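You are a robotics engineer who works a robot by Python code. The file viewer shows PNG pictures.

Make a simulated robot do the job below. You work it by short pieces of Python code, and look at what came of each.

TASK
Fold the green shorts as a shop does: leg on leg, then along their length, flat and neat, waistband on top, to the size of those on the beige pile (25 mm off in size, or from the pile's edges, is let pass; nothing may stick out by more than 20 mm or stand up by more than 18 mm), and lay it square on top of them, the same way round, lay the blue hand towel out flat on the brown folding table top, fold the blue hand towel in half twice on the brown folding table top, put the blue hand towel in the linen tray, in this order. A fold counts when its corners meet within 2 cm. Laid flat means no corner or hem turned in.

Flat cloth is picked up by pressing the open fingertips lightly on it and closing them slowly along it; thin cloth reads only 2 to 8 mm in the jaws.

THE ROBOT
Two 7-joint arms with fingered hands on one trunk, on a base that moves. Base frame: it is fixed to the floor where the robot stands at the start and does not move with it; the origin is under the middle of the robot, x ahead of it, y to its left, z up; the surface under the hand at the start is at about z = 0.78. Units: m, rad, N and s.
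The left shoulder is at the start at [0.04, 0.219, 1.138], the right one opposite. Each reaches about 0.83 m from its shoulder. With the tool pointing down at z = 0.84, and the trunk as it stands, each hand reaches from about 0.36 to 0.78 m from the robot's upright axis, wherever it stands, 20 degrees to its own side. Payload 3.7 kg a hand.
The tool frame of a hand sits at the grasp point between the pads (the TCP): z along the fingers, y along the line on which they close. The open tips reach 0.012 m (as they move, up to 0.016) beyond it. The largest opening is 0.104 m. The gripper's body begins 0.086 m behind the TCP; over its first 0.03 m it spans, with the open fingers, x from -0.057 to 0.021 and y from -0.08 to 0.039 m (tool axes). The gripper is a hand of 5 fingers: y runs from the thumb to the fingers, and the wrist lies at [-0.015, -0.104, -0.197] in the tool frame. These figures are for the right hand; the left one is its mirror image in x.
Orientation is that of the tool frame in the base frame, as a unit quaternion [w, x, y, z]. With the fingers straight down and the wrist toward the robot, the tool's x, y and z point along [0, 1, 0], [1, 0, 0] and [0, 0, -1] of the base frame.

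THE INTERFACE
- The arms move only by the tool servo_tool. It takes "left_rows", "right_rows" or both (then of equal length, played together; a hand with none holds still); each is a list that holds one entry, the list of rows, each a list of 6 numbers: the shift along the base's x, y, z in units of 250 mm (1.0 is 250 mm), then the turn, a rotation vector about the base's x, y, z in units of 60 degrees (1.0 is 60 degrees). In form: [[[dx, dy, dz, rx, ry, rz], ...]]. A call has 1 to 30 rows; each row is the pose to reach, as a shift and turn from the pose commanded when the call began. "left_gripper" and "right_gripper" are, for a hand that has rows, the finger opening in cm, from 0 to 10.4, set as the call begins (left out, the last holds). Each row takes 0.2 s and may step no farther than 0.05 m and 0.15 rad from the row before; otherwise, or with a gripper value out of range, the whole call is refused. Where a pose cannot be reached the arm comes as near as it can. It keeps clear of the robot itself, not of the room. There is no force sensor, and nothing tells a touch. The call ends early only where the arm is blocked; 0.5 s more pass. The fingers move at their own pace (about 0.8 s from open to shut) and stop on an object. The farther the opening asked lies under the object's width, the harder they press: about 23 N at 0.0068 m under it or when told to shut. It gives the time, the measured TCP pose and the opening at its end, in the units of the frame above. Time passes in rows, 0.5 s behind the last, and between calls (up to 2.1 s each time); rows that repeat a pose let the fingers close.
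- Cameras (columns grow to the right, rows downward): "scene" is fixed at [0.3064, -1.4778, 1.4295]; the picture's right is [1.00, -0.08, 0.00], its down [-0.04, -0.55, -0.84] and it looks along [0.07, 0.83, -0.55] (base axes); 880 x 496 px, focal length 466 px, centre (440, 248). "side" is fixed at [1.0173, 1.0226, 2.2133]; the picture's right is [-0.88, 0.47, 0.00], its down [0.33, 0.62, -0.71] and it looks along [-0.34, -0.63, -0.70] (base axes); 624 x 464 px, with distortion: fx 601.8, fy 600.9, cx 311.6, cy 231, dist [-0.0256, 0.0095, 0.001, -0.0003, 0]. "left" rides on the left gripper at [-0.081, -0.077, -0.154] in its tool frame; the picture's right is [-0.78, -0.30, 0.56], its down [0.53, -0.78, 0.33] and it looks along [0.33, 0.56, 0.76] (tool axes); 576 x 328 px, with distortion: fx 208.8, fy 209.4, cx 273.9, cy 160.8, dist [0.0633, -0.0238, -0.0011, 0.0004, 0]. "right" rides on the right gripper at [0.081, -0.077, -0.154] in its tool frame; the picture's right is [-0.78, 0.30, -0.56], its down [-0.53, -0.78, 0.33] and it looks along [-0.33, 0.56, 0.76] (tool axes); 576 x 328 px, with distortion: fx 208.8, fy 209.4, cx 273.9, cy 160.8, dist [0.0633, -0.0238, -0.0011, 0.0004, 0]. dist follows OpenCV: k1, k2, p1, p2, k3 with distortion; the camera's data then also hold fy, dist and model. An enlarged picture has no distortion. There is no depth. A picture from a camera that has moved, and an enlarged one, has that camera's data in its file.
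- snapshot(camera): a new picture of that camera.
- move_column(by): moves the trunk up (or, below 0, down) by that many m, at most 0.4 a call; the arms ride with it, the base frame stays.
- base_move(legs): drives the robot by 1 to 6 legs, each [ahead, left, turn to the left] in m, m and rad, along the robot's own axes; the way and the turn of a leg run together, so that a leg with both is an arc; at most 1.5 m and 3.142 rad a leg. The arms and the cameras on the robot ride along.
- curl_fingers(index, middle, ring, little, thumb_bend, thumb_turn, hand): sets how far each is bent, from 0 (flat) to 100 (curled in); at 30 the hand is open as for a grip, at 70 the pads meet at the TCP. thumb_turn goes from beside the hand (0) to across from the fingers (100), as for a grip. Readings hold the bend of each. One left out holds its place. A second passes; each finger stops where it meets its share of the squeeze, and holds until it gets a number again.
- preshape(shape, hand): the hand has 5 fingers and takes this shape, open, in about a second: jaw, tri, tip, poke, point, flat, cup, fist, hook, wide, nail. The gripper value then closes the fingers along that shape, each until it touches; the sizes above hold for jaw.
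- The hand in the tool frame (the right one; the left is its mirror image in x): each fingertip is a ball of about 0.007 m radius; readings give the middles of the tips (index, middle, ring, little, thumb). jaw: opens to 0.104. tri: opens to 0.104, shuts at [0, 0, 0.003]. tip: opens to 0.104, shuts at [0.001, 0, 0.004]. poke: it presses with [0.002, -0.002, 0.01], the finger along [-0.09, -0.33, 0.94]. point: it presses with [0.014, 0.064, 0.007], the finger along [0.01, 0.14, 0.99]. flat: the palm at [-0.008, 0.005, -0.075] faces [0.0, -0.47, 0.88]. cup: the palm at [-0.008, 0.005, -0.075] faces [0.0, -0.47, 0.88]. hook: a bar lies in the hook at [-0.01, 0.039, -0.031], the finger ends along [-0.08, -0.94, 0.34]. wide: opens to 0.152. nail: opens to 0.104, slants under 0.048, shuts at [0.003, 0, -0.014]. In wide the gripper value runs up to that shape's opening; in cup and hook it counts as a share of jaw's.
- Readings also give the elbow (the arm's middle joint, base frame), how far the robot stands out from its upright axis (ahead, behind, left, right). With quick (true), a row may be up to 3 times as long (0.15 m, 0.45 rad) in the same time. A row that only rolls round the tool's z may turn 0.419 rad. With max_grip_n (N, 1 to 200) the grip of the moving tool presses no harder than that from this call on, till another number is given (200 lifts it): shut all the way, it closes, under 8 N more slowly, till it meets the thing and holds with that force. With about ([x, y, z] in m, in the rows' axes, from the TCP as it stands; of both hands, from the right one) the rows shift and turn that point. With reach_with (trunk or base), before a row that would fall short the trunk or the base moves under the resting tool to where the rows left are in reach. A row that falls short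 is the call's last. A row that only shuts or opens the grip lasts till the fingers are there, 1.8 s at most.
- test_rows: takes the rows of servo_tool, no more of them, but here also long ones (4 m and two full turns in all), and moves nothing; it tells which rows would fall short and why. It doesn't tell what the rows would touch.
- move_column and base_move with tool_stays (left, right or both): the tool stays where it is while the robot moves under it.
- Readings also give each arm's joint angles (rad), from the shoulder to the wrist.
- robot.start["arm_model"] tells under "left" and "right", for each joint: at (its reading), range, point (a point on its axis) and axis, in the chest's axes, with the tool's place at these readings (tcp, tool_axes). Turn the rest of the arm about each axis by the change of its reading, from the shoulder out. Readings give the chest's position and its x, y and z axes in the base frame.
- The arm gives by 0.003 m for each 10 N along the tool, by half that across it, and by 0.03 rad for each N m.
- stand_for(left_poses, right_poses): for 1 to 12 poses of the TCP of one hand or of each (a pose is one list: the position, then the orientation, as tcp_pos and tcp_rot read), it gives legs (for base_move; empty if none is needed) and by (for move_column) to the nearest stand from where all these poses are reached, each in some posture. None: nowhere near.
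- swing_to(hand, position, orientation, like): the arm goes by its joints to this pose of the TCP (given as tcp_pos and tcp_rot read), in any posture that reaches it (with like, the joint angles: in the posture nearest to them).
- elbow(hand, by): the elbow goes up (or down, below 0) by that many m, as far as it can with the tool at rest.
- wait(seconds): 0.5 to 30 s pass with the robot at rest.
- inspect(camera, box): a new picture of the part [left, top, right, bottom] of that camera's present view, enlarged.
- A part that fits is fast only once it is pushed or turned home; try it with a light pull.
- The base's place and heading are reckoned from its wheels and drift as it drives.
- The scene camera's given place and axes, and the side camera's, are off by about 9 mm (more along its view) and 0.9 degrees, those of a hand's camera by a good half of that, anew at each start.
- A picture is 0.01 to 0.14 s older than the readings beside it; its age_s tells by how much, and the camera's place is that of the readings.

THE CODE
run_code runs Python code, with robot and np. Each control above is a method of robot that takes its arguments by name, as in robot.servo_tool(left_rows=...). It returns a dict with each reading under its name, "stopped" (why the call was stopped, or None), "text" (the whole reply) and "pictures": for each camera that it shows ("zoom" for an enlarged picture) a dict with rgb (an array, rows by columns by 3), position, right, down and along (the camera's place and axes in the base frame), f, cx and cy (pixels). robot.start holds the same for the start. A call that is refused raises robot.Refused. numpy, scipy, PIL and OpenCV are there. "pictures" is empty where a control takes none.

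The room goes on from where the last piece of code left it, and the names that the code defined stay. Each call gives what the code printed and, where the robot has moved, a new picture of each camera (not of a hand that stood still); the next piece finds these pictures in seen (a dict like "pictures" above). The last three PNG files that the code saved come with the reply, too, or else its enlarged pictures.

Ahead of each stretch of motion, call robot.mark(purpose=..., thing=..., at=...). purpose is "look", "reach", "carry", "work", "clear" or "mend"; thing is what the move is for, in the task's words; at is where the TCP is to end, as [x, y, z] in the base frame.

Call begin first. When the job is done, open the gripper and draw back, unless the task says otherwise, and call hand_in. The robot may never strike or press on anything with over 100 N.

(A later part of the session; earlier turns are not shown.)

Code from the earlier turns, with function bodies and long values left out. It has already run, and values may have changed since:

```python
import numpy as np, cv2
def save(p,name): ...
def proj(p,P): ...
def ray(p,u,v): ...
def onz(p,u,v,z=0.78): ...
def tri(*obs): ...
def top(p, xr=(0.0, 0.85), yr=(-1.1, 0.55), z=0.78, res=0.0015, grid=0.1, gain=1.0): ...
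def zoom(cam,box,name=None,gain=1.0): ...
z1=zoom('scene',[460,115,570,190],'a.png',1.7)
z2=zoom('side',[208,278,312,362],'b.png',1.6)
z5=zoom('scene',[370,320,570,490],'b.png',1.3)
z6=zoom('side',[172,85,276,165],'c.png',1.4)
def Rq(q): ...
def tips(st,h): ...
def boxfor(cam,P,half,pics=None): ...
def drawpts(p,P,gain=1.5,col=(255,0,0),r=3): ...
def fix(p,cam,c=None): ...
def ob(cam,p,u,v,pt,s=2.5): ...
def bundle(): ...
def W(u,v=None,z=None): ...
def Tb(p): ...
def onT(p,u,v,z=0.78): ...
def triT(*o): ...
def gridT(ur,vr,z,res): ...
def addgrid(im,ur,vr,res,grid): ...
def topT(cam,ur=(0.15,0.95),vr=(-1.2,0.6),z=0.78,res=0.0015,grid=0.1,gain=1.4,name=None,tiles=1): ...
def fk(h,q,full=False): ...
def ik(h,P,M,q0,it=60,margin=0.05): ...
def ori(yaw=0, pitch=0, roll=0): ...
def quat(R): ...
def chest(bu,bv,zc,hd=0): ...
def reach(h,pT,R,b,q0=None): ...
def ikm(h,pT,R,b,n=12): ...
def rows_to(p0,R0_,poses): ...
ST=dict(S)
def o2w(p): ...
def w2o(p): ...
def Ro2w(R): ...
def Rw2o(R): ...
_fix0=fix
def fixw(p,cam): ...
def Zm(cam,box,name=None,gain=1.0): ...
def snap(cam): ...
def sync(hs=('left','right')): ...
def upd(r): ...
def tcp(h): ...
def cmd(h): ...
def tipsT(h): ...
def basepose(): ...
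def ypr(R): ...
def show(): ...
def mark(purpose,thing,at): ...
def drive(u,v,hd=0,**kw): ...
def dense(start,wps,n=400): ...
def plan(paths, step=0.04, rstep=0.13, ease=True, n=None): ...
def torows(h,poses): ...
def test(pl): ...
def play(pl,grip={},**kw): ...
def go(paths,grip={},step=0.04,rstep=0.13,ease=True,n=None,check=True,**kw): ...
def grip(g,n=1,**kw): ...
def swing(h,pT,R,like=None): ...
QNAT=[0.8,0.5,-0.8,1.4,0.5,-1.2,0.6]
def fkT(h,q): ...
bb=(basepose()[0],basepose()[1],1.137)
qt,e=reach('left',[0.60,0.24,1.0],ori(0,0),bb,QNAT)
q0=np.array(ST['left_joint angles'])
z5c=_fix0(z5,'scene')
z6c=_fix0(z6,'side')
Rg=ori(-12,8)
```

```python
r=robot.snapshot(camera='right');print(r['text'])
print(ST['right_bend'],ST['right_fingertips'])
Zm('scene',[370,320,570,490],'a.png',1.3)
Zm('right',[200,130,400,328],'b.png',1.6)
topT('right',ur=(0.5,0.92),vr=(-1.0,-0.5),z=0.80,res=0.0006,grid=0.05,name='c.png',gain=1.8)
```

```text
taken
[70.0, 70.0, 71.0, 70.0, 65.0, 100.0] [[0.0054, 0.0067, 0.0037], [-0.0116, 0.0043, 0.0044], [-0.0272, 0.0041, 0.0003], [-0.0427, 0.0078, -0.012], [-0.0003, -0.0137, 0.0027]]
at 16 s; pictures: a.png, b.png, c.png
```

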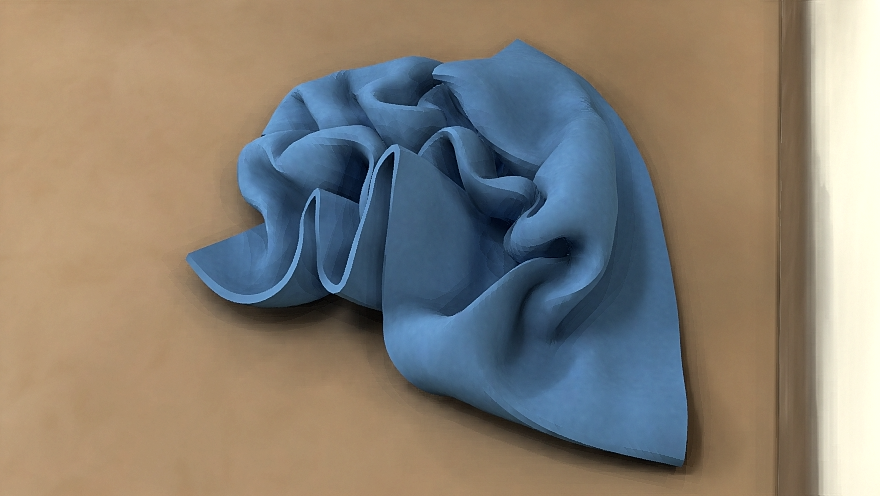

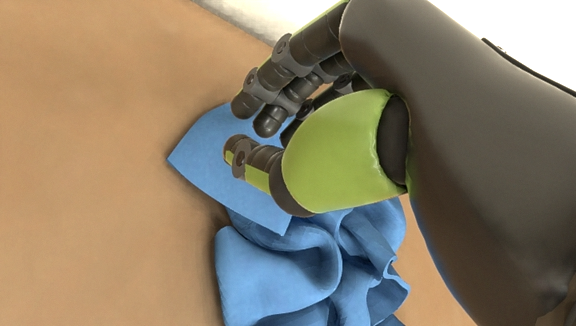

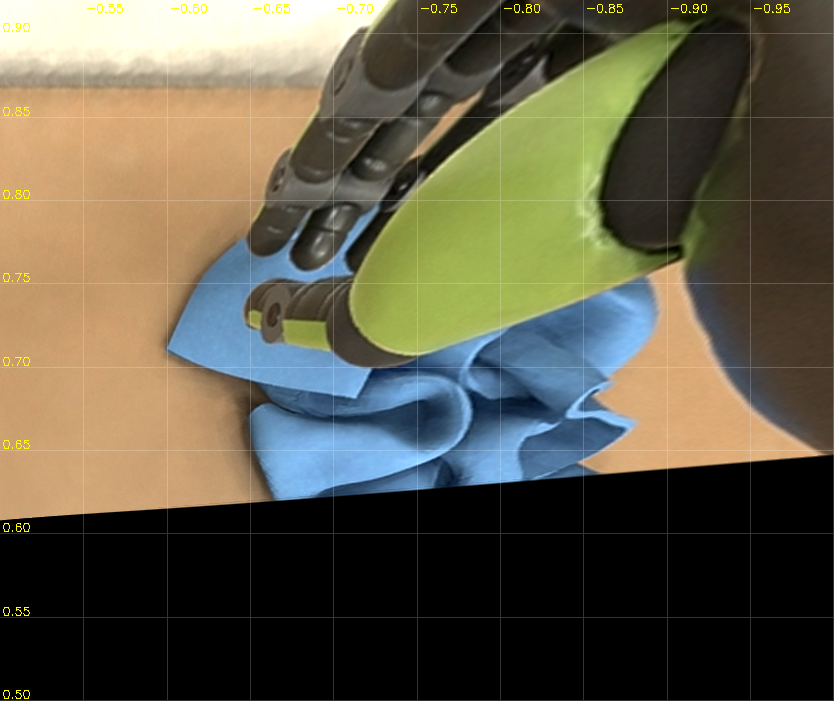

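```python
def shut(hs,g=0,n=8,maxit=4,**kw):
    last=None
    for i in range(maxit):
        grip({h:g for h in hs},n=n if i==0 else 5,**(kw if i==0 else {}))
        w=[ST[h+'_width'] for h in hs];print('t',ST['time_s'],'w',w,[ST[h+'_bend'] for h in hs],[tcp(h).round(4).tolist() for h in hs])
        if max(w)<0.012 or (last is not None and np.abs(np.array(w)-last).max()<0.001): break
        last=np.array(w)
mark('mend','blue hand towel',[0.685,-0.715,0.805])
Rg=ori(-14,2)
go({'right':[([0.688,-0.70,0.885],Rg),([0.685,-0.715,0.84],Rg),([0.685,-0.715,0.805],Rg)]},grip={'right':9.0},step=[0.03,0.03,0.02])
show()
shut(['right'])
```

```text
9 rows; ['every row is in reach']
t 17.9 base [ 0.072 -0.136 -0.139] chest z 1.1385
left [0.6006 0.2404 0.9995] [ 0.1 -0.   0. ] w 0.1039 q [ 0.92  1.03 -0.46  1.74  1.03 -1.53  0.38] elb [0.26 0.35 1.05]
right [ 0.685  -0.7147  0.8077] [-13.9   2.2  -0.3] w 0.0922 q [ 0.89  0.78 -0.34  0.7   0.86 -0.92 -0.2 ] elb [ 0.3  -0.57  1.01]
t 20.0 w [0.0386] [[56.0, 58.0, 57.0, 68.0, 51.0, 100.0]] [[0.685, -0.7147, 0.8076]]
t 21.6 w [0.0106] [[70.0, 71.0, 71.0, 72.0, 55.0, 100.0]] [[0.6852, -0.7147, 0.8081]]
at 22 s; pictures: scene, right, side
```

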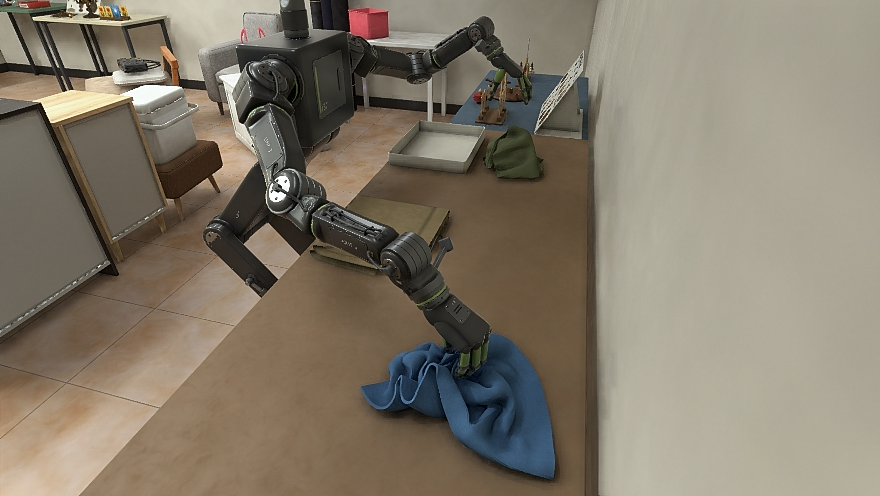

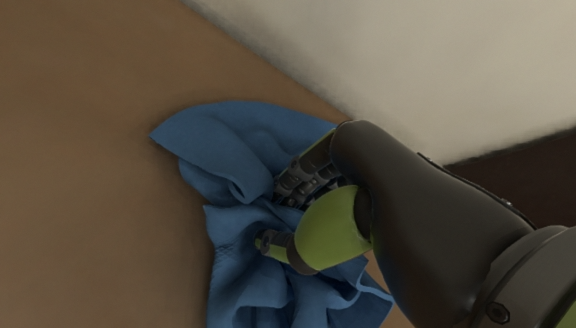

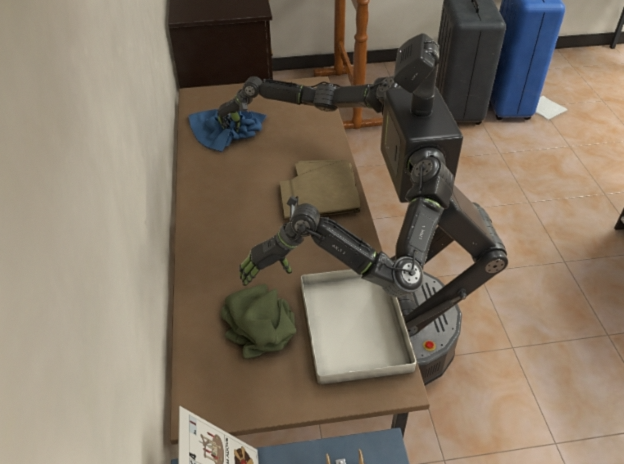

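```python
print(ST['right_fingertips'])
mark('carry','blue hand towel',[0.72,-0.04,0.83])
go({'right':[([0.695,-0.70,0.86],Rg),([0.715,-0.60,0.90],ori(-8,8))]},step=0.025)
show();print(ST['right_fingertips'],ST['right_bend'])
```

```text
[[0.0054, 0.0046, 0.0048], [-0.011, 0.0032, 0.0051], [-0.0284, 0.003, 0.0011], [-0.0427, 0.0011, -0.0129], [0.0008, -0.0345, 0.0028]]
9 rows; ['every row is in reach']
t 24.3 base [ 0.072 -0.136 -0.139] chest z 1.1349
left [0.6009 0.2405 0.9992] [ 0.1 -0.   0. ] w 0.1039 q [ 0.93  1.03 -0.46  1.74  1.03 -1.54  0.38] elb [0.26 0.35 1.05]
right [ 0.716  -0.5946  0.9008] [-8.2  8.1 -0.1] w 0.0012 q [ 0.87  0.79 -0.41  1.2   0.75 -1.12  0.16] elb [ 0.3  -0.58  1.  ]
[[0.0055, 0.0036, 0.0039], [-0.0082, 0.0018, 0.0066], [-0.0263, 0.0015, 0.0014], [-0.0424, 0.002, -0.0121], [0.0027, -0.0248, 0.003]] [69.0, 70.0, 71.0, 72.0, 56.0, 100.0]
at 24 s; pictures: scene, right, side
```

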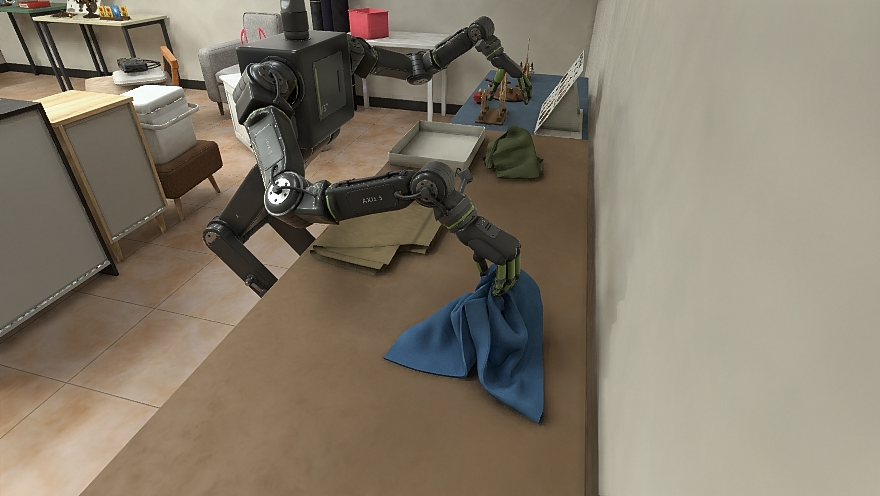

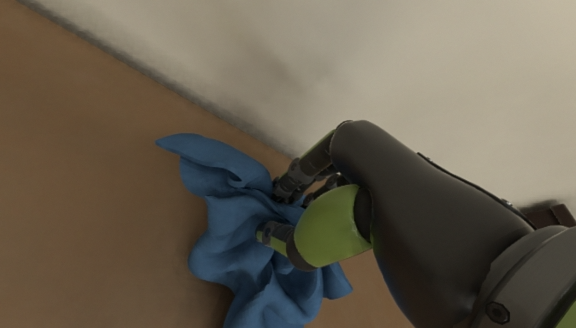

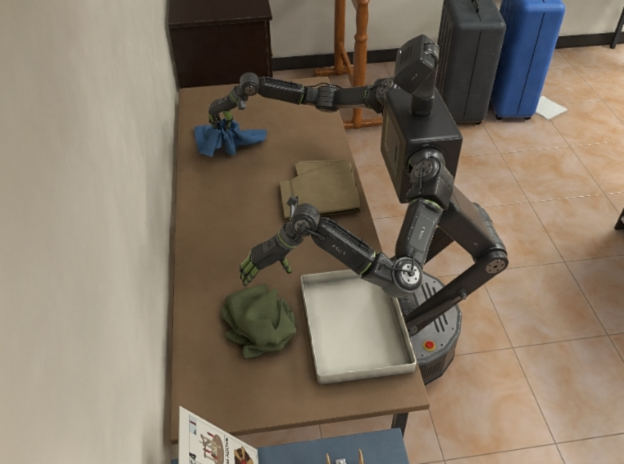

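```python
go({'right':[([0.735,-0.35,0.90],ori(5,10)),([0.735,-0.10,0.885],ori(18,14)),([0.73,-0.04,0.835],ori(20,14))]},step=0.04)
show()
mark('clear','blue hand towel',[0.50,-0.30,1.02])
grip({'right':7.0},n=1)
show()
go({'right':[([0.715,-0.05,0.92],ori(20,14)),([0.52,-0.28,1.02],ori(10,10))]},step=0.04)
show()
```

```text
16 rows; ['every row is in reach']
t 28.1 base [ 0.072 -0.136 -0.139] chest z 1.1376
left [0.5995 0.2407 0.9997] [ 0.1 -0.1 -0.1] w 0.1039 q [ 0.92  1.03 -0.46  1.75  1.03 -1.53  0.39] elb [0.26 0.35 1.05]
right [ 0.7302 -0.0368  0.8361] [19.9 14.4 -0.1] w 0.001 q [ 1.05 -0.06 -1.07  0.98  0.32 -0.91  0.69] elb [ 0.39 -0.32  0.99]
t 30.2 base [ 0.072 -0.136 -0.139] chest z 1.1375
left [0.5995 0.2408 0.9996] [ 0.1 -0.1 -0.1] w 0.1039 q [ 0.92  1.03 -0.46  1.75  1.03 -1.53  0.39] elb [0.26 0.35 1.05]
right [ 0.73   -0.0371  0.8362] [19.9 14.3 -0. ] w 0.0714 q [ 1.05 -0.06 -1.07  0.98  0.32 -0.91  0.69] elb [ 0.39 -0.32  0.99]
13 rows; ['every row is in reach']
t 33.3 base [ 0.072 -0.136 -0.139] chest z 1.1382
left [0.5994 0.2404 0.9997] [ 0.1 -0.1 -0.1] w 0.1039 q [ 0.92  1.03 -0.46  1.74  1.03 -1.53  0.38] elb [0.26 0.35 1.05]
right [ 0.5168 -0.2796  1.0209] [10.1 10.3 -0. ] w 0.0714 q [ 1.13  0.78 -0.82  2.34  0.84 -1.73  1.  ] elb [ 0.33 -0.57  1.05]
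at 33 s; pictures: scene, right, side
```

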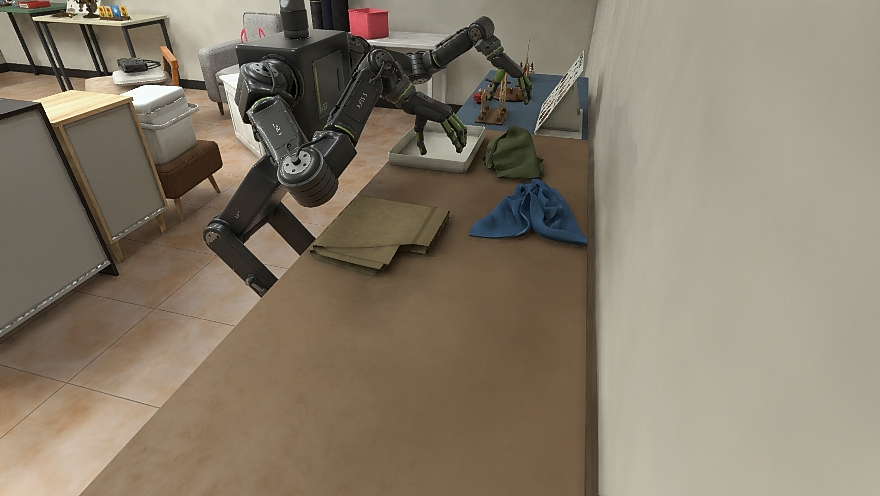

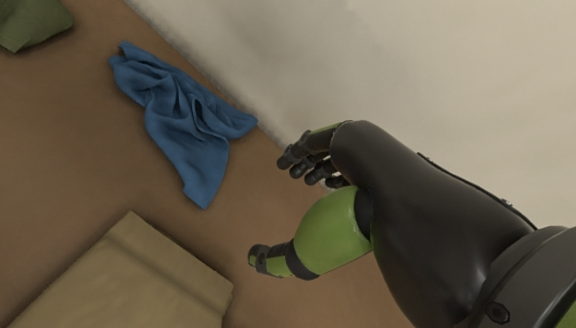

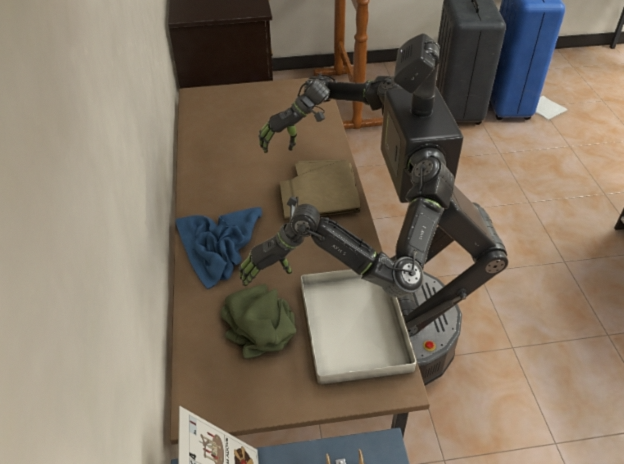

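```python
z1c=_fix0(z1,'scene');z2c=_fix0(z2,'side')
def epi(pa,u,v,pb,zs=(0.78,0.79,0.80,0.81,0.82,0.84,0.86,0.88)):
    return [(z,onT(pa,u,v,z)[:2].round(3).tolist(),proj(pb,onz(pa,u,v,z))[0].round(0).tolist()) for z in zs]
for n,uv in dict(b1=(635,368),b2=(630,297),under=(540,424),top=(420,72),fold=(598,408)).items():
    print(n,epi(z1c,*uv,z2c))
l1=Zm('left',[255,120,445,300],'a.png',2.0)
s1=Zm('side',[208,278,312,362],'b.png',1.9)
s2=Zm('scene',[510,140,560,185],'c.png',2.2)
```

```text
b1 [(0.78, [0.744, 0.22], [101.0, 240.0]), (0.79, [0.745, 0.197], [97.0, 195.0]), (0.8, [0.745, 0.174], [92.0, 150.0]), (0.81, [0.746, 0.151], [88.0, 106.0]), (0.82, [0.746, 0.128], [83.0, 62.0]), (0.84, [0.747, 0.081], [74.0, -24.0]), (0.86, [0.749, 0.035], [66.0, -109.0]), (0.88, [0.75, -0.011], [57.0, -192.0])]
b2 [(0.78, [0.734, 0.313], [127.0, 381.0]), (0.79, [0.735, 0.289], [121.0, 331.0]), (0.8, [0.736, 0.264], [116.0, 282.0]), (0.81, [0.736, 0.24], [111.0, 233.0]), (0.82, [0.737, 0.215], [106.0, 185.0]), (0.84, [0.738, 0.166], [96.0, 91.0]), (0.86, [0.74, 0.117], [86.0, -2.0]), (0.88, [0.741, 0.067], [76.0, -92.0])]
under [(0.78, [0.704, 0.139], [168.0, 115.0]), (0.79, [0.706, 0.118], [162.0, 74.0]), (0.8, [0.707, 0.096], [156.0, 33.0]), (0.81, [0.708, 0.074], [150.0, -8.0]), (0.82, [0.709, 0.052], [145.0, -48.0]), (0.84, [0.711, 0.008], [134.0, -127.0]), (0.86, [0.714, -0.036], [123.0, -205.0]), (0.88, [0.716, -0.08], [112.0, -281.0])]
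top [(0.78, [0.576, 0.645], [504.0, 946.0]), (0.79, [0.579, 0.615], [489.0, 875.0]), (0.8, [0.582, 0.585], [474.0, 806.0]), (0.81, [0.585, 0.556], [459.0, 738.0]), (0.82, [0.588, 0.526], [445.0, 671.0]), (0.84, [0.595, 0.466], [416.0, 540.0]), (0.86, [0.601, 0.407], [389.0, 414.0]), (0.88, [0.607, 0.347], [363.0, 292.0])]
fold [(0.78, [0.73, 0.166], [123.0, 158.0]), (0.79, [0.731, 0.144], [118.0, 116.0]), (0.8, [0.732, 0.122], [113.0, 73.0]), (0.81, [0.733, 0.099], [108.0, 32.0]), (0.82, [0.733, 0.077], [104.0, -10.0]), (0.84, [0.735, 0.032], [94.0, -91.0]), (0.86, [0.736, -0.012], [85.0, -172.0]), (0.88, [0.738, -0.057], [76.0, -250.0])]
at 33 s; pictures: a.png, b.png, c.png
```

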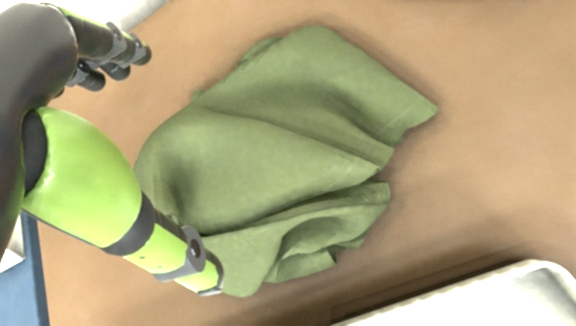

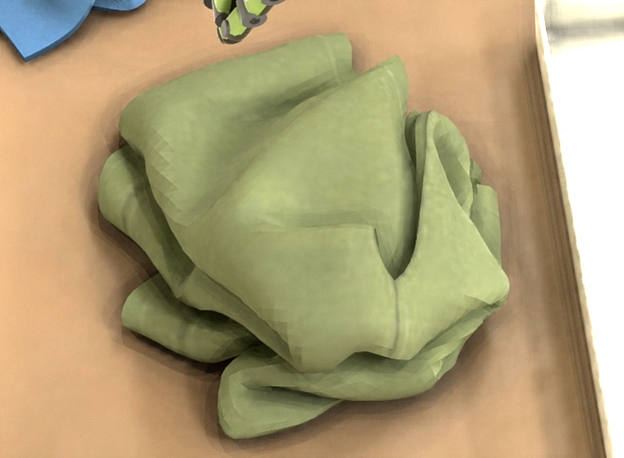

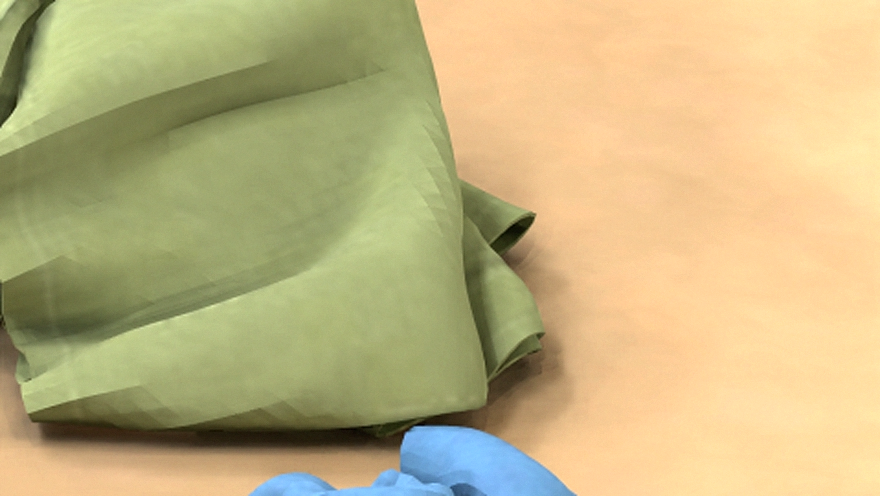

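```python
Rl=ori(65,5)
mark('reach','green shorts',[0.72,0.283,0.795])
pl=plan({'left':[([0.69,0.28,0.97],ori(40,3)),([0.722,0.283,0.915],Rl),([0.722,0.283,0.796],Rl)]});test(pl)
go({'left':[([0.69,0.28,0.97],ori(40,3)),([0.722,0.283,0.915],Rl)]},grip={'left':5.5})
show()
lc=Zm('left',[170,90,420,290],'a.png',2.0)
topT('left',ur=(0.55,0.85),vr=(0.08,0.45),z=0.795,res=0.0005,grid=0.05,name='b.png',gain=2)
```

```text
14 rows; ['every row is in reach']
11 rows; ['every row is in reach']
t 36.0 base [ 0.072 -0.136 -0.139] chest z 1.1377
left [0.7227 0.2822 0.9164] [64.8  5.   0.3] w 0.0548 q [ 1.14  0.52 -0.72  1.01  0.18 -1.64  1.23] elb [0.37 0.23 1.03]
right [ 0.5165 -0.28    1.0211] [10.1 10.3 -0. ] w 0.0714 q [ 1.13  0.78 -0.82  2.34  0.84 -1.73  1.  ] elb [ 0.33 -0.57  1.05]
at 36 s; pictures: scene, left, side, a.png, b.png
```

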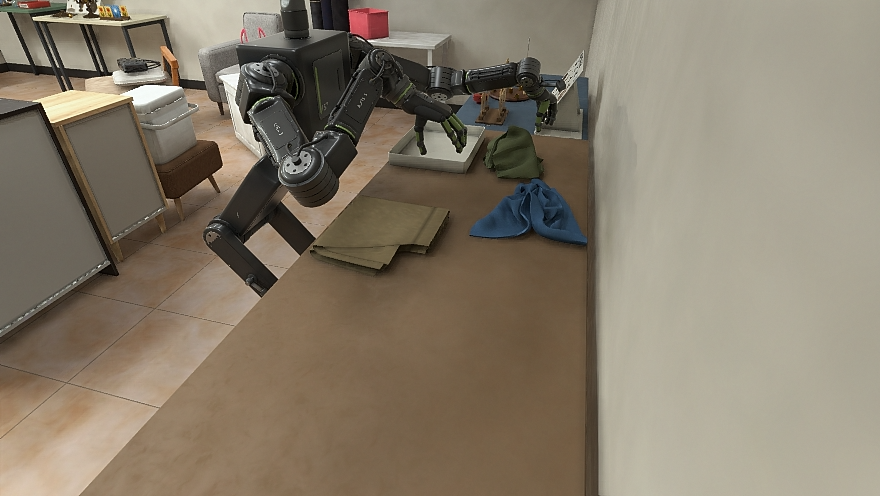

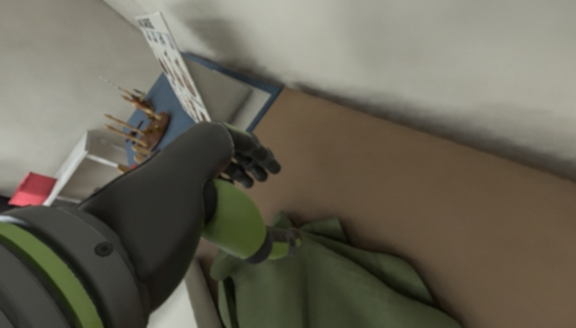

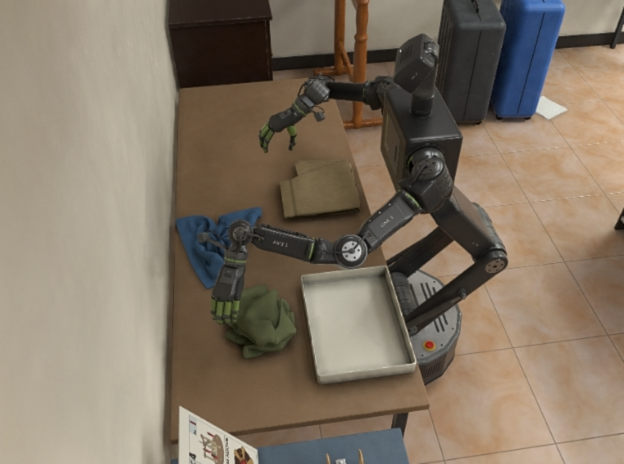

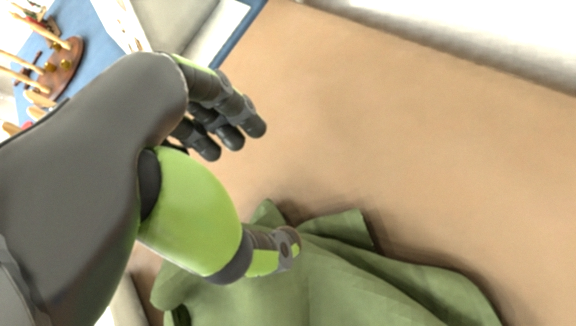

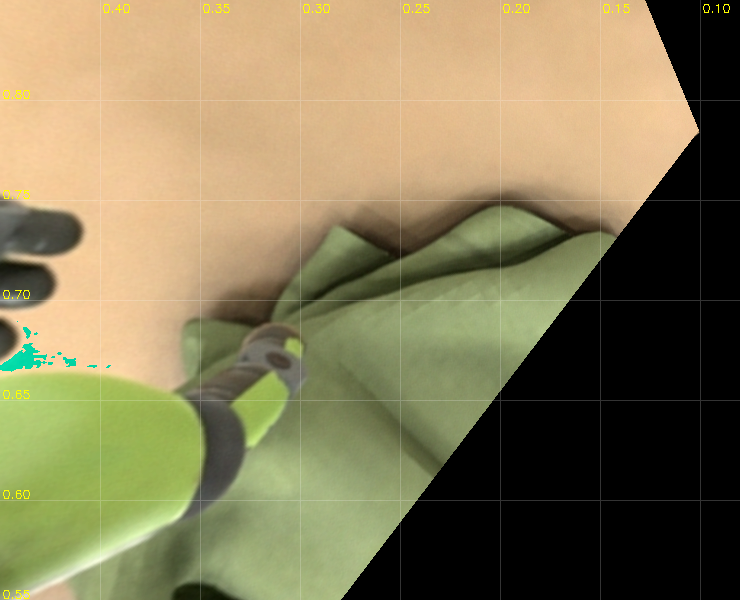

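```python
Rl=ori(62,2)
go({'left':[([0.722,0.282,0.83],Rl),([0.721,0.282,0.795],Rl)]},grip={'left':4.4},step=[0.035,0.015])
show();print(tipsT('left').round(3))
Zm('left',[200,100,400,280],'a.png',2.0)
shut(['left'],n=6)
print(ST['left_fingertips'])
Zm('left',[200,100,400,280],'b.png',2.0);Zm('side',[208,278,312,362],'c.png',1.9);
```

```text
7 rows; ['every row is in reach']
t 37.8 base [ 0.072 -0.136 -0.139] chest z 1.1378
left [0.7217 0.2812 0.7973] [61.9  1.7 -0.2] w 0.0443 q [ 1.    0.49 -0.73  0.86  0.21 -1.38  1.27] elb [0.36 0.22 1.  ]
right [ 0.516  -0.2799  1.0208] [10.1 10.3 -0. ] w 0.0714 q [ 1.13  0.78 -0.82  2.34  0.84 -1.73  1.  ] elb [ 0.33 -0.57  1.05]
[[0.741 0.304 0.794]
 [0.726 0.312 0.795]
 [0.712 0.321 0.799]
 [0.698 0.329 0.811]
 [0.708 0.254 0.794]]
t 40.1 w [0.0002] [[71.0, 71.0, 72.0, 72.0, 65.0, 100.0]] [[0.7209, 0.2809, 0.7961]]
[[-0.0053, 0.001, 0.0043], [0.0103, 0.0019, 0.0042], [0.028, 0.0006, 0.0006], [0.0428, 0.0021, -0.0115], [0.001, -0.0117, 0.0023]]
at 40 s; pictures: scene, left, side, a.png, b.png, c.png
```

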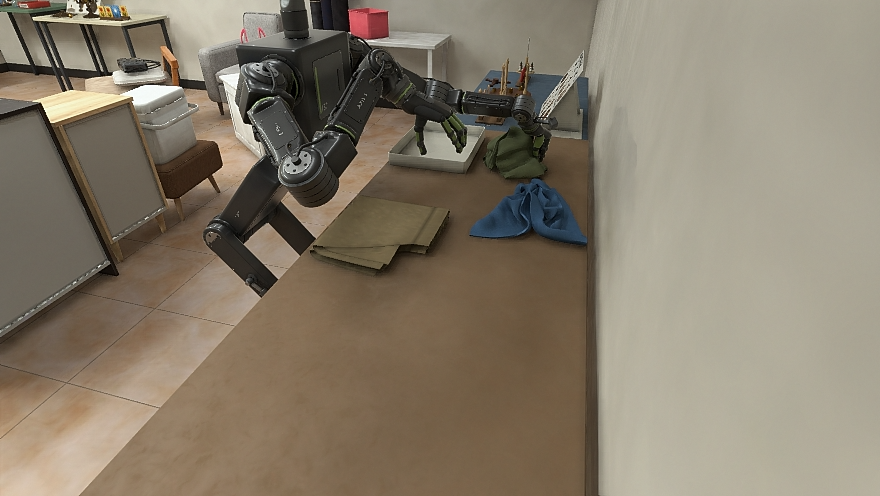

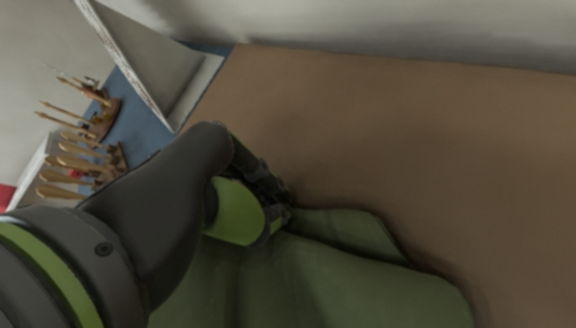

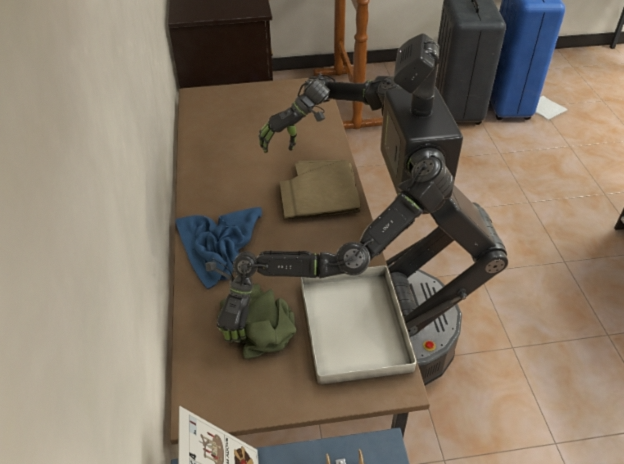

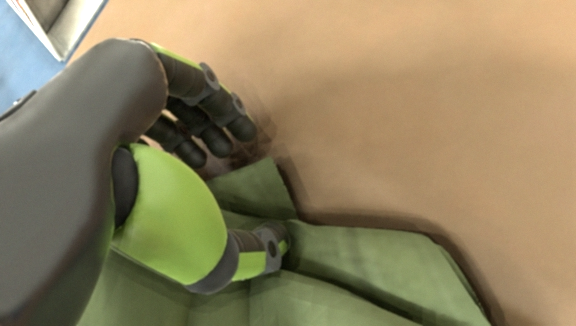

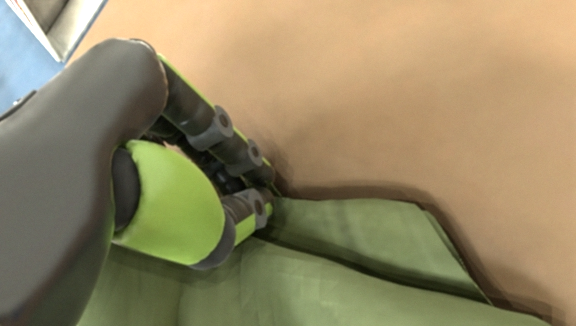

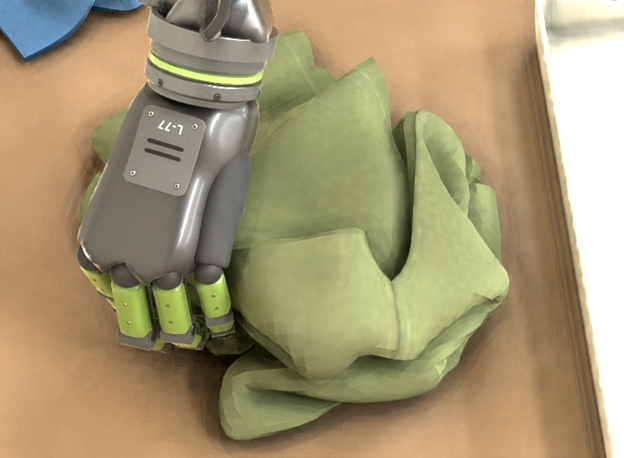

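```python
mark('carry','green shorts',[0.62,0.2,1.36])
go({'left':[([0.735,0.28,0.85],ori(58,5)),([0.72,0.26,1.0],ori(40,18))]},step=0.025)
show();print(ST['left_fingertips'])
Zm('left',[170,90,420,328],'a.png',2.0);Zm('side',[170,230,340,370],'b.png',1.7);Zm('scene',[450,70,600,195],'c.png',1.7);
```

```text
10 rows; ['every row is in reach']
t 42.7 base [ 0.072 -0.136 -0.139] chest z 1.1354
left [0.7182 0.2586 1.0005] [39.9 17.9 -0.1] w 0.0001 q [ 1.1   0.71 -0.72  1.47  0.26 -1.55  1.  ] elb [0.34 0.28 1.03]
right [ 0.5172 -0.2799  1.0209] [10.1 10.3 -0. ] w 0.0714 q [ 1.14  0.78 -0.82  2.34  0.85 -1.74  1.  ] elb [ 0.33 -0.57  1.05]
[[-0.0066, 0.0031, 0.0032], [0.0066, 0.0006, 0.0044], [0.028, 0.0006, 0.0006], [0.0428, 0.0021, -0.0115], [-0.0027, -0.0094, 0.0033]]
at 44 s; pictures: scene, left, side, a.png, b.png, c.png
```

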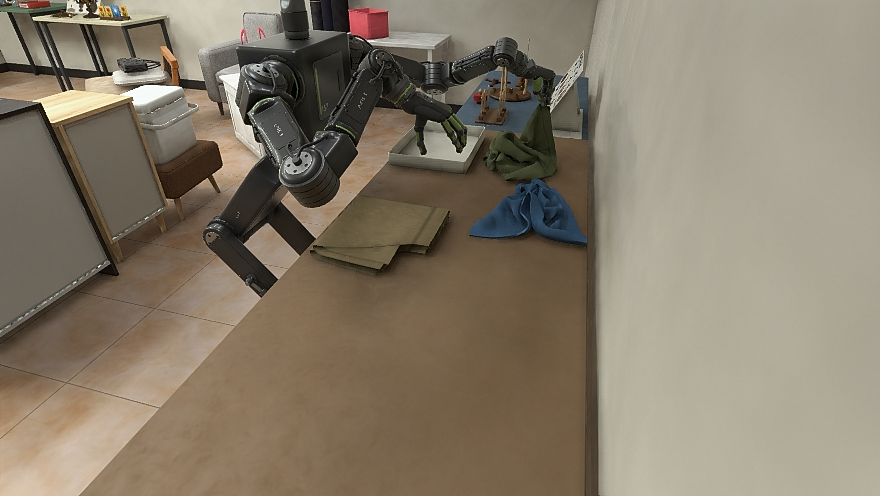

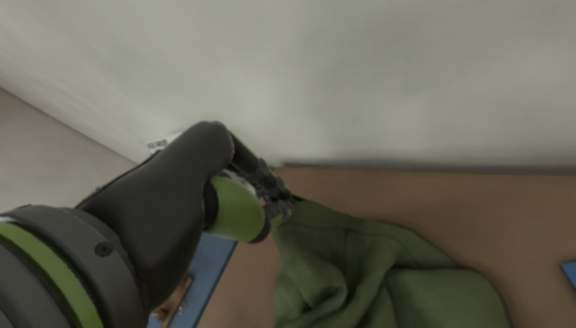

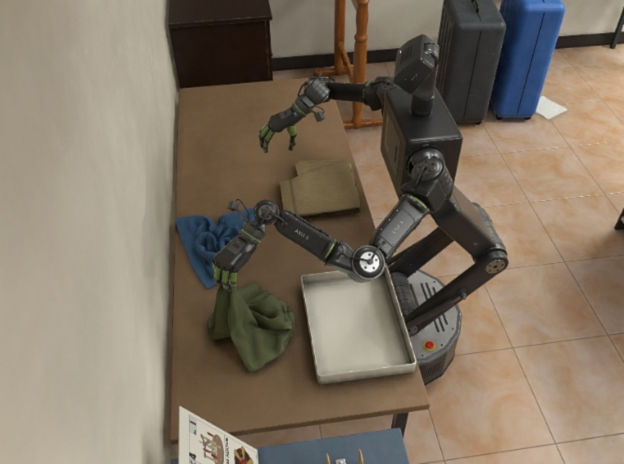

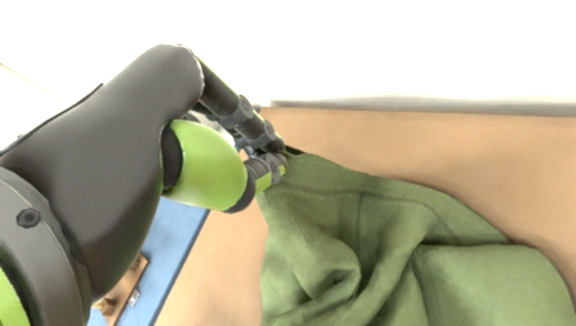

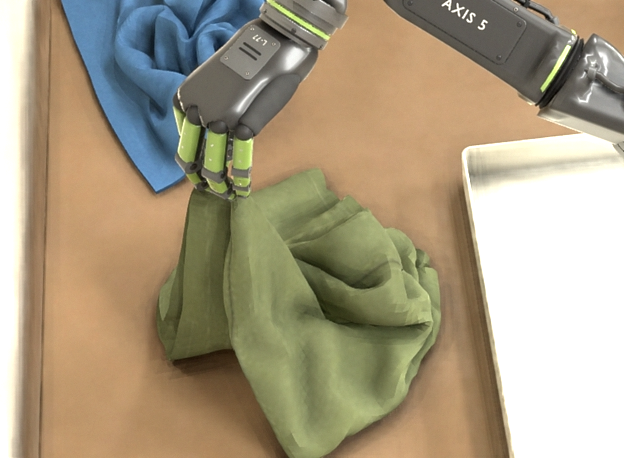

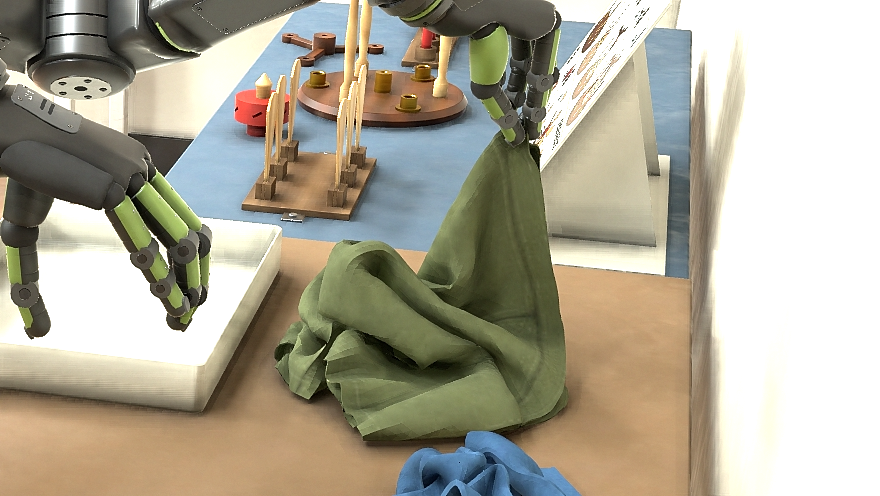

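```python
mark('carry','green shorts',[0.64,0.22,1.53])
go({'left':[([0.69,0.25,1.2],ori(15,35)),([0.64,0.22,1.53],ori(-10,55))]},step=0.032)
show();print(ST['left_fingertips'])
Zm('right',[0,0,300,170],'a.png',1.8);Zm('side',[60,130,400,400],'b.png',1.6);Zm('scene',[380,0,700,195],'c.png',1.5);
```

```text
19 rows; ['every row is in reach']
t 48.3 base [ 0.072 -0.136 -0.139] chest z 1.1368
left [0.6415 0.2189 1.5293] [-10.   55.1  -0. ] w 0.0001 q [ 2.06  0.61 -0.46  0.99  0.92 -1.3  -0.05] elb [0.34 0.25 1.28]
right [ 0.517  -0.2795  1.021 ] [10.2 10.3 -0. ] w 0.0714 q [ 1.14  0.78 -0.82  2.34  0.84 -1.73  1.  ] elb [ 0.33 -0.57  1.05]
[[-0.0066, 0.0031, 0.0032], [0.0079, 0.0003, 0.0047], [0.028, 0.0006, 0.0006], [0.0428, 0.0021, -0.0115], [-0.0027, -0.0094, 0.0033]]
at 49 s; pictures: scene, left, side, a.png, b.png, c.png
```

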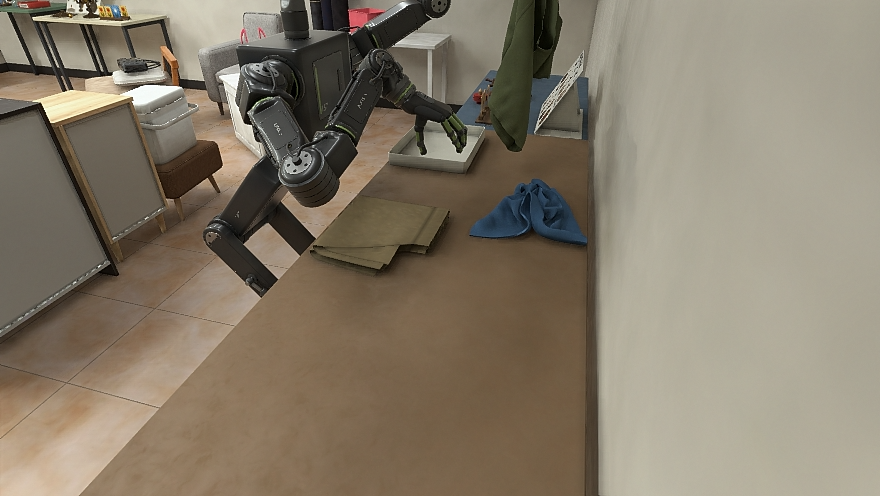

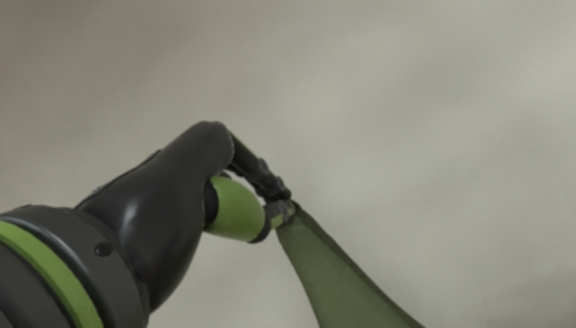

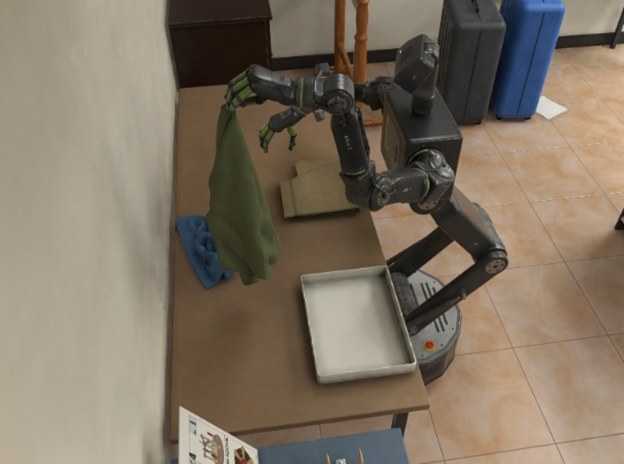

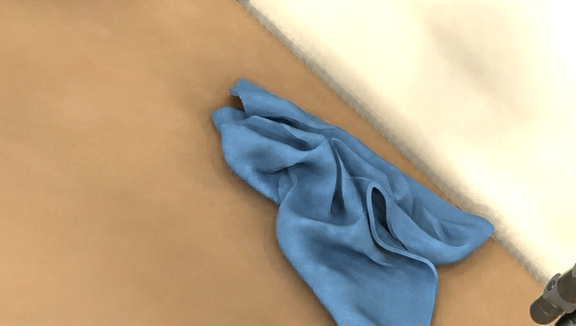

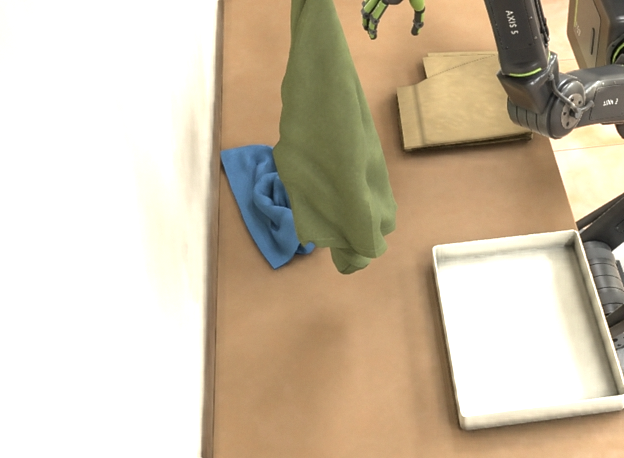

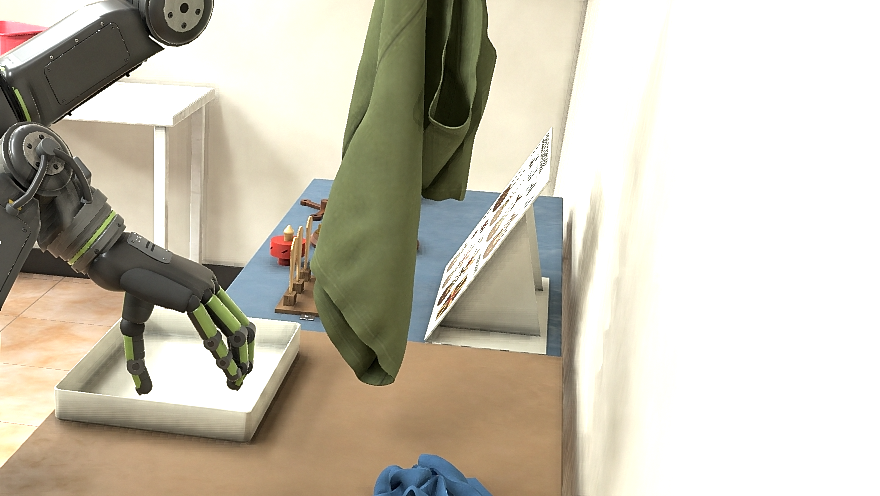

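```python
pa=Zm('scene',[380,0,700,195]);pb=Zm('side',[60,130,400,400])
print(triT((pa,380,385),(pb,347,273)))
def onv(p,u,v,vv):
    o,d=ray(p,u,v);o=Tb(o);d=Tb(d);return (o+d*(vv-o[1])/d[1]).round(3)
for vv in (0.1,0.15,0.2,0.25): print(onv(pa,380,385,vv),onv(pa,452,127,vv))
topT('side',ur=(0.45,0.92),vr=(-0.5,0.2),z=0.79,res=0.001,grid=0.05,name='a.png');
Zm('scene',[490,0,600,82],'b.png',1.9);
```

```text
(array([0.6485, 0.1772, 0.8545]), [0.0008, 0.0008])
[0.655 0.1   0.885] [0.703 0.1   1.181]
[0.65  0.15  0.865] [0.7   0.15  1.172]
[0.646 0.2   0.846] [0.697 0.2   1.163]
[0.641 0.25  0.826] [0.694 0.25  1.154]
at 53 s; pictures: a.png, b.png
```

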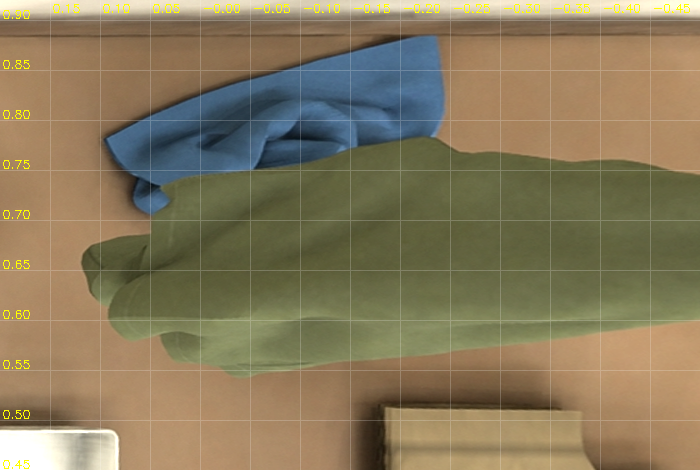

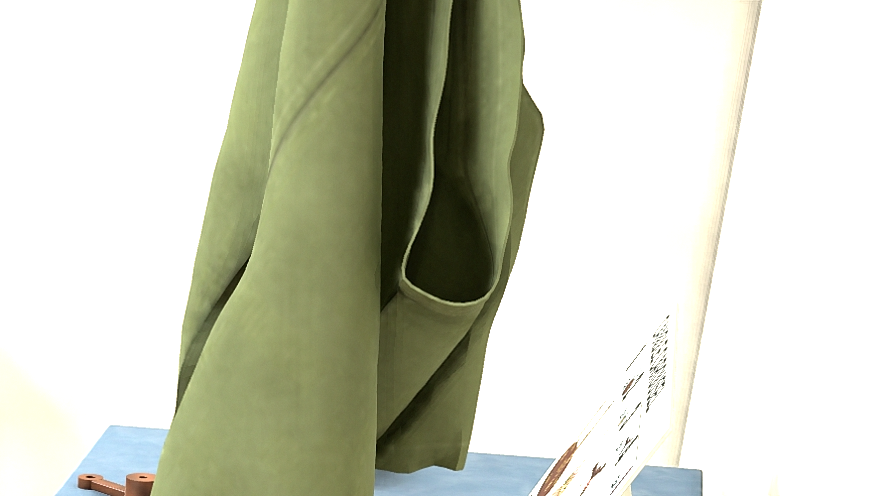

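```python
mark('carry','green shorts',[0.58,-0.42,1.53])
r=drive(0.01,-0.77,0);show()
pl=plan({'left':[([0.56,-0.58,1.475],ori(-10,55))],'right':[([0.50,-0.93,1.10],ori(45,40,0))]},step=0.025);test(pl)
```

```text
t 57.2 base [ 0.014 -0.789  0.205] chest z 1.1371
left [ 0.5796 -0.4281  1.5302] [-10.   55.1  -0. ] w 0.0001 q [ 2.06  0.61 -0.46  0.99  0.92 -1.3  -0.05] elb [ 0.28 -0.39  1.28]
right [ 0.4584 -0.9256  1.0212] [10.4 10.3 -0.1] w 0.0714 q [ 1.14  0.78 -0.82  2.34  0.84 -1.73  1.  ] elb [ 0.28 -1.22  1.05]
9 rows; ['every row is in reach']
at 58 s; pictures: scene, right, left, side
```

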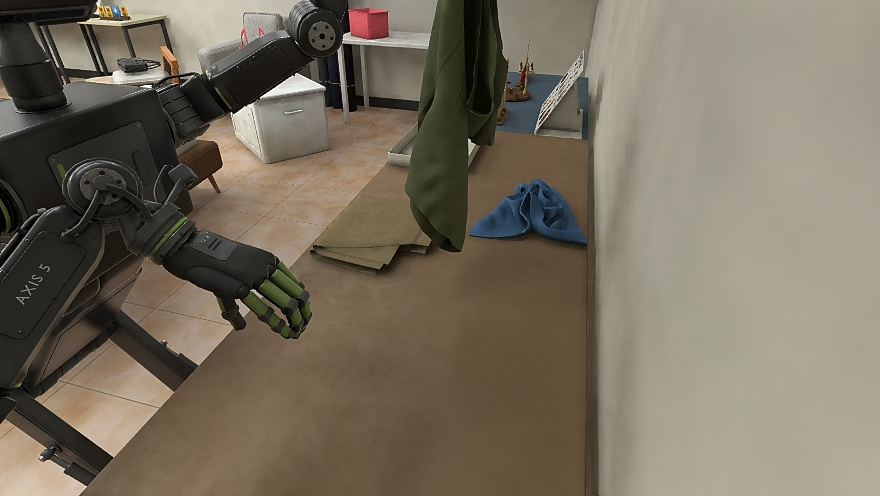

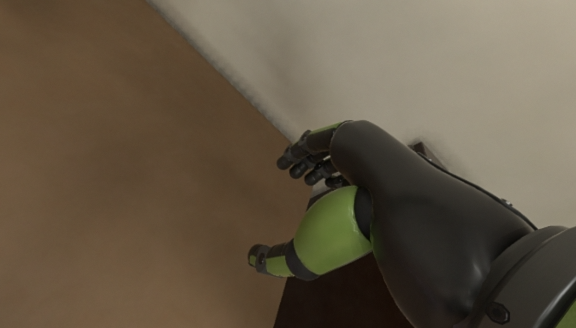

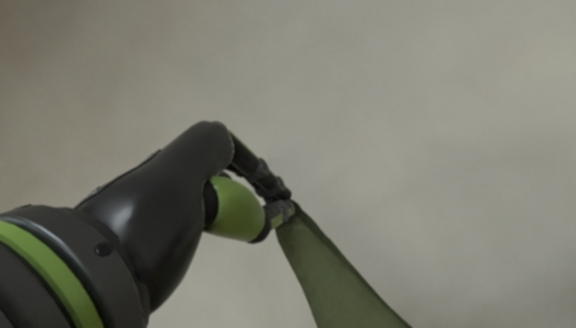

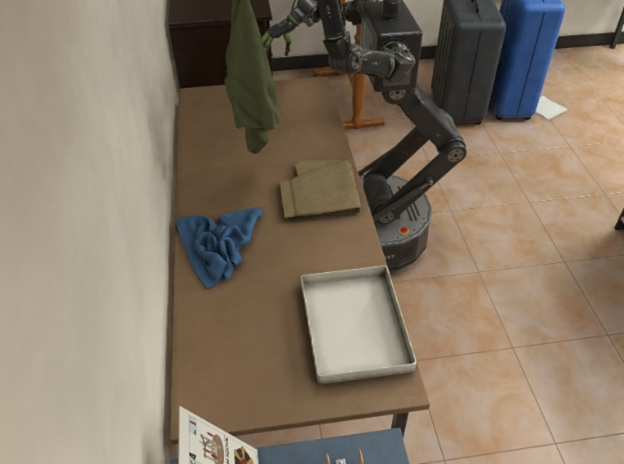

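```python
def around(cam,pT,half,name=None,gain=1.5,pts=None):
    p=snap(cam);box=boxfor(cam,W(pT),half,{cam:p});q=Zm(cam,box)
    if name: save(drawpts(q,W(pts),gain) if pts is not None else np.clip(q['rgb']*float(gain),0,255).astype(np.uint8),name)
    return q
TRw=tipsT('right')
d1=around('scene',TRw,80,'a.png',pts=TRw);d2=around('side',TRw,52,'b.png',pts=TRw)
print(proj(d1,W(TRw)).round(),proj(d2,W(TRw)).round())
d3=Zm('scene',[410,50,556,132],'c.png',2.2)
```

```text
[[552. 193.]
 [527. 244.]
 [490. 285.]
 [459. 293.]
 [195. 232.]] [[301. 253.]
 [294. 241.]
 [289. 223.]
 [280. 196.]
 [417. 246.]]
at 61 s; pictures: a.png, b.png, c.png
```

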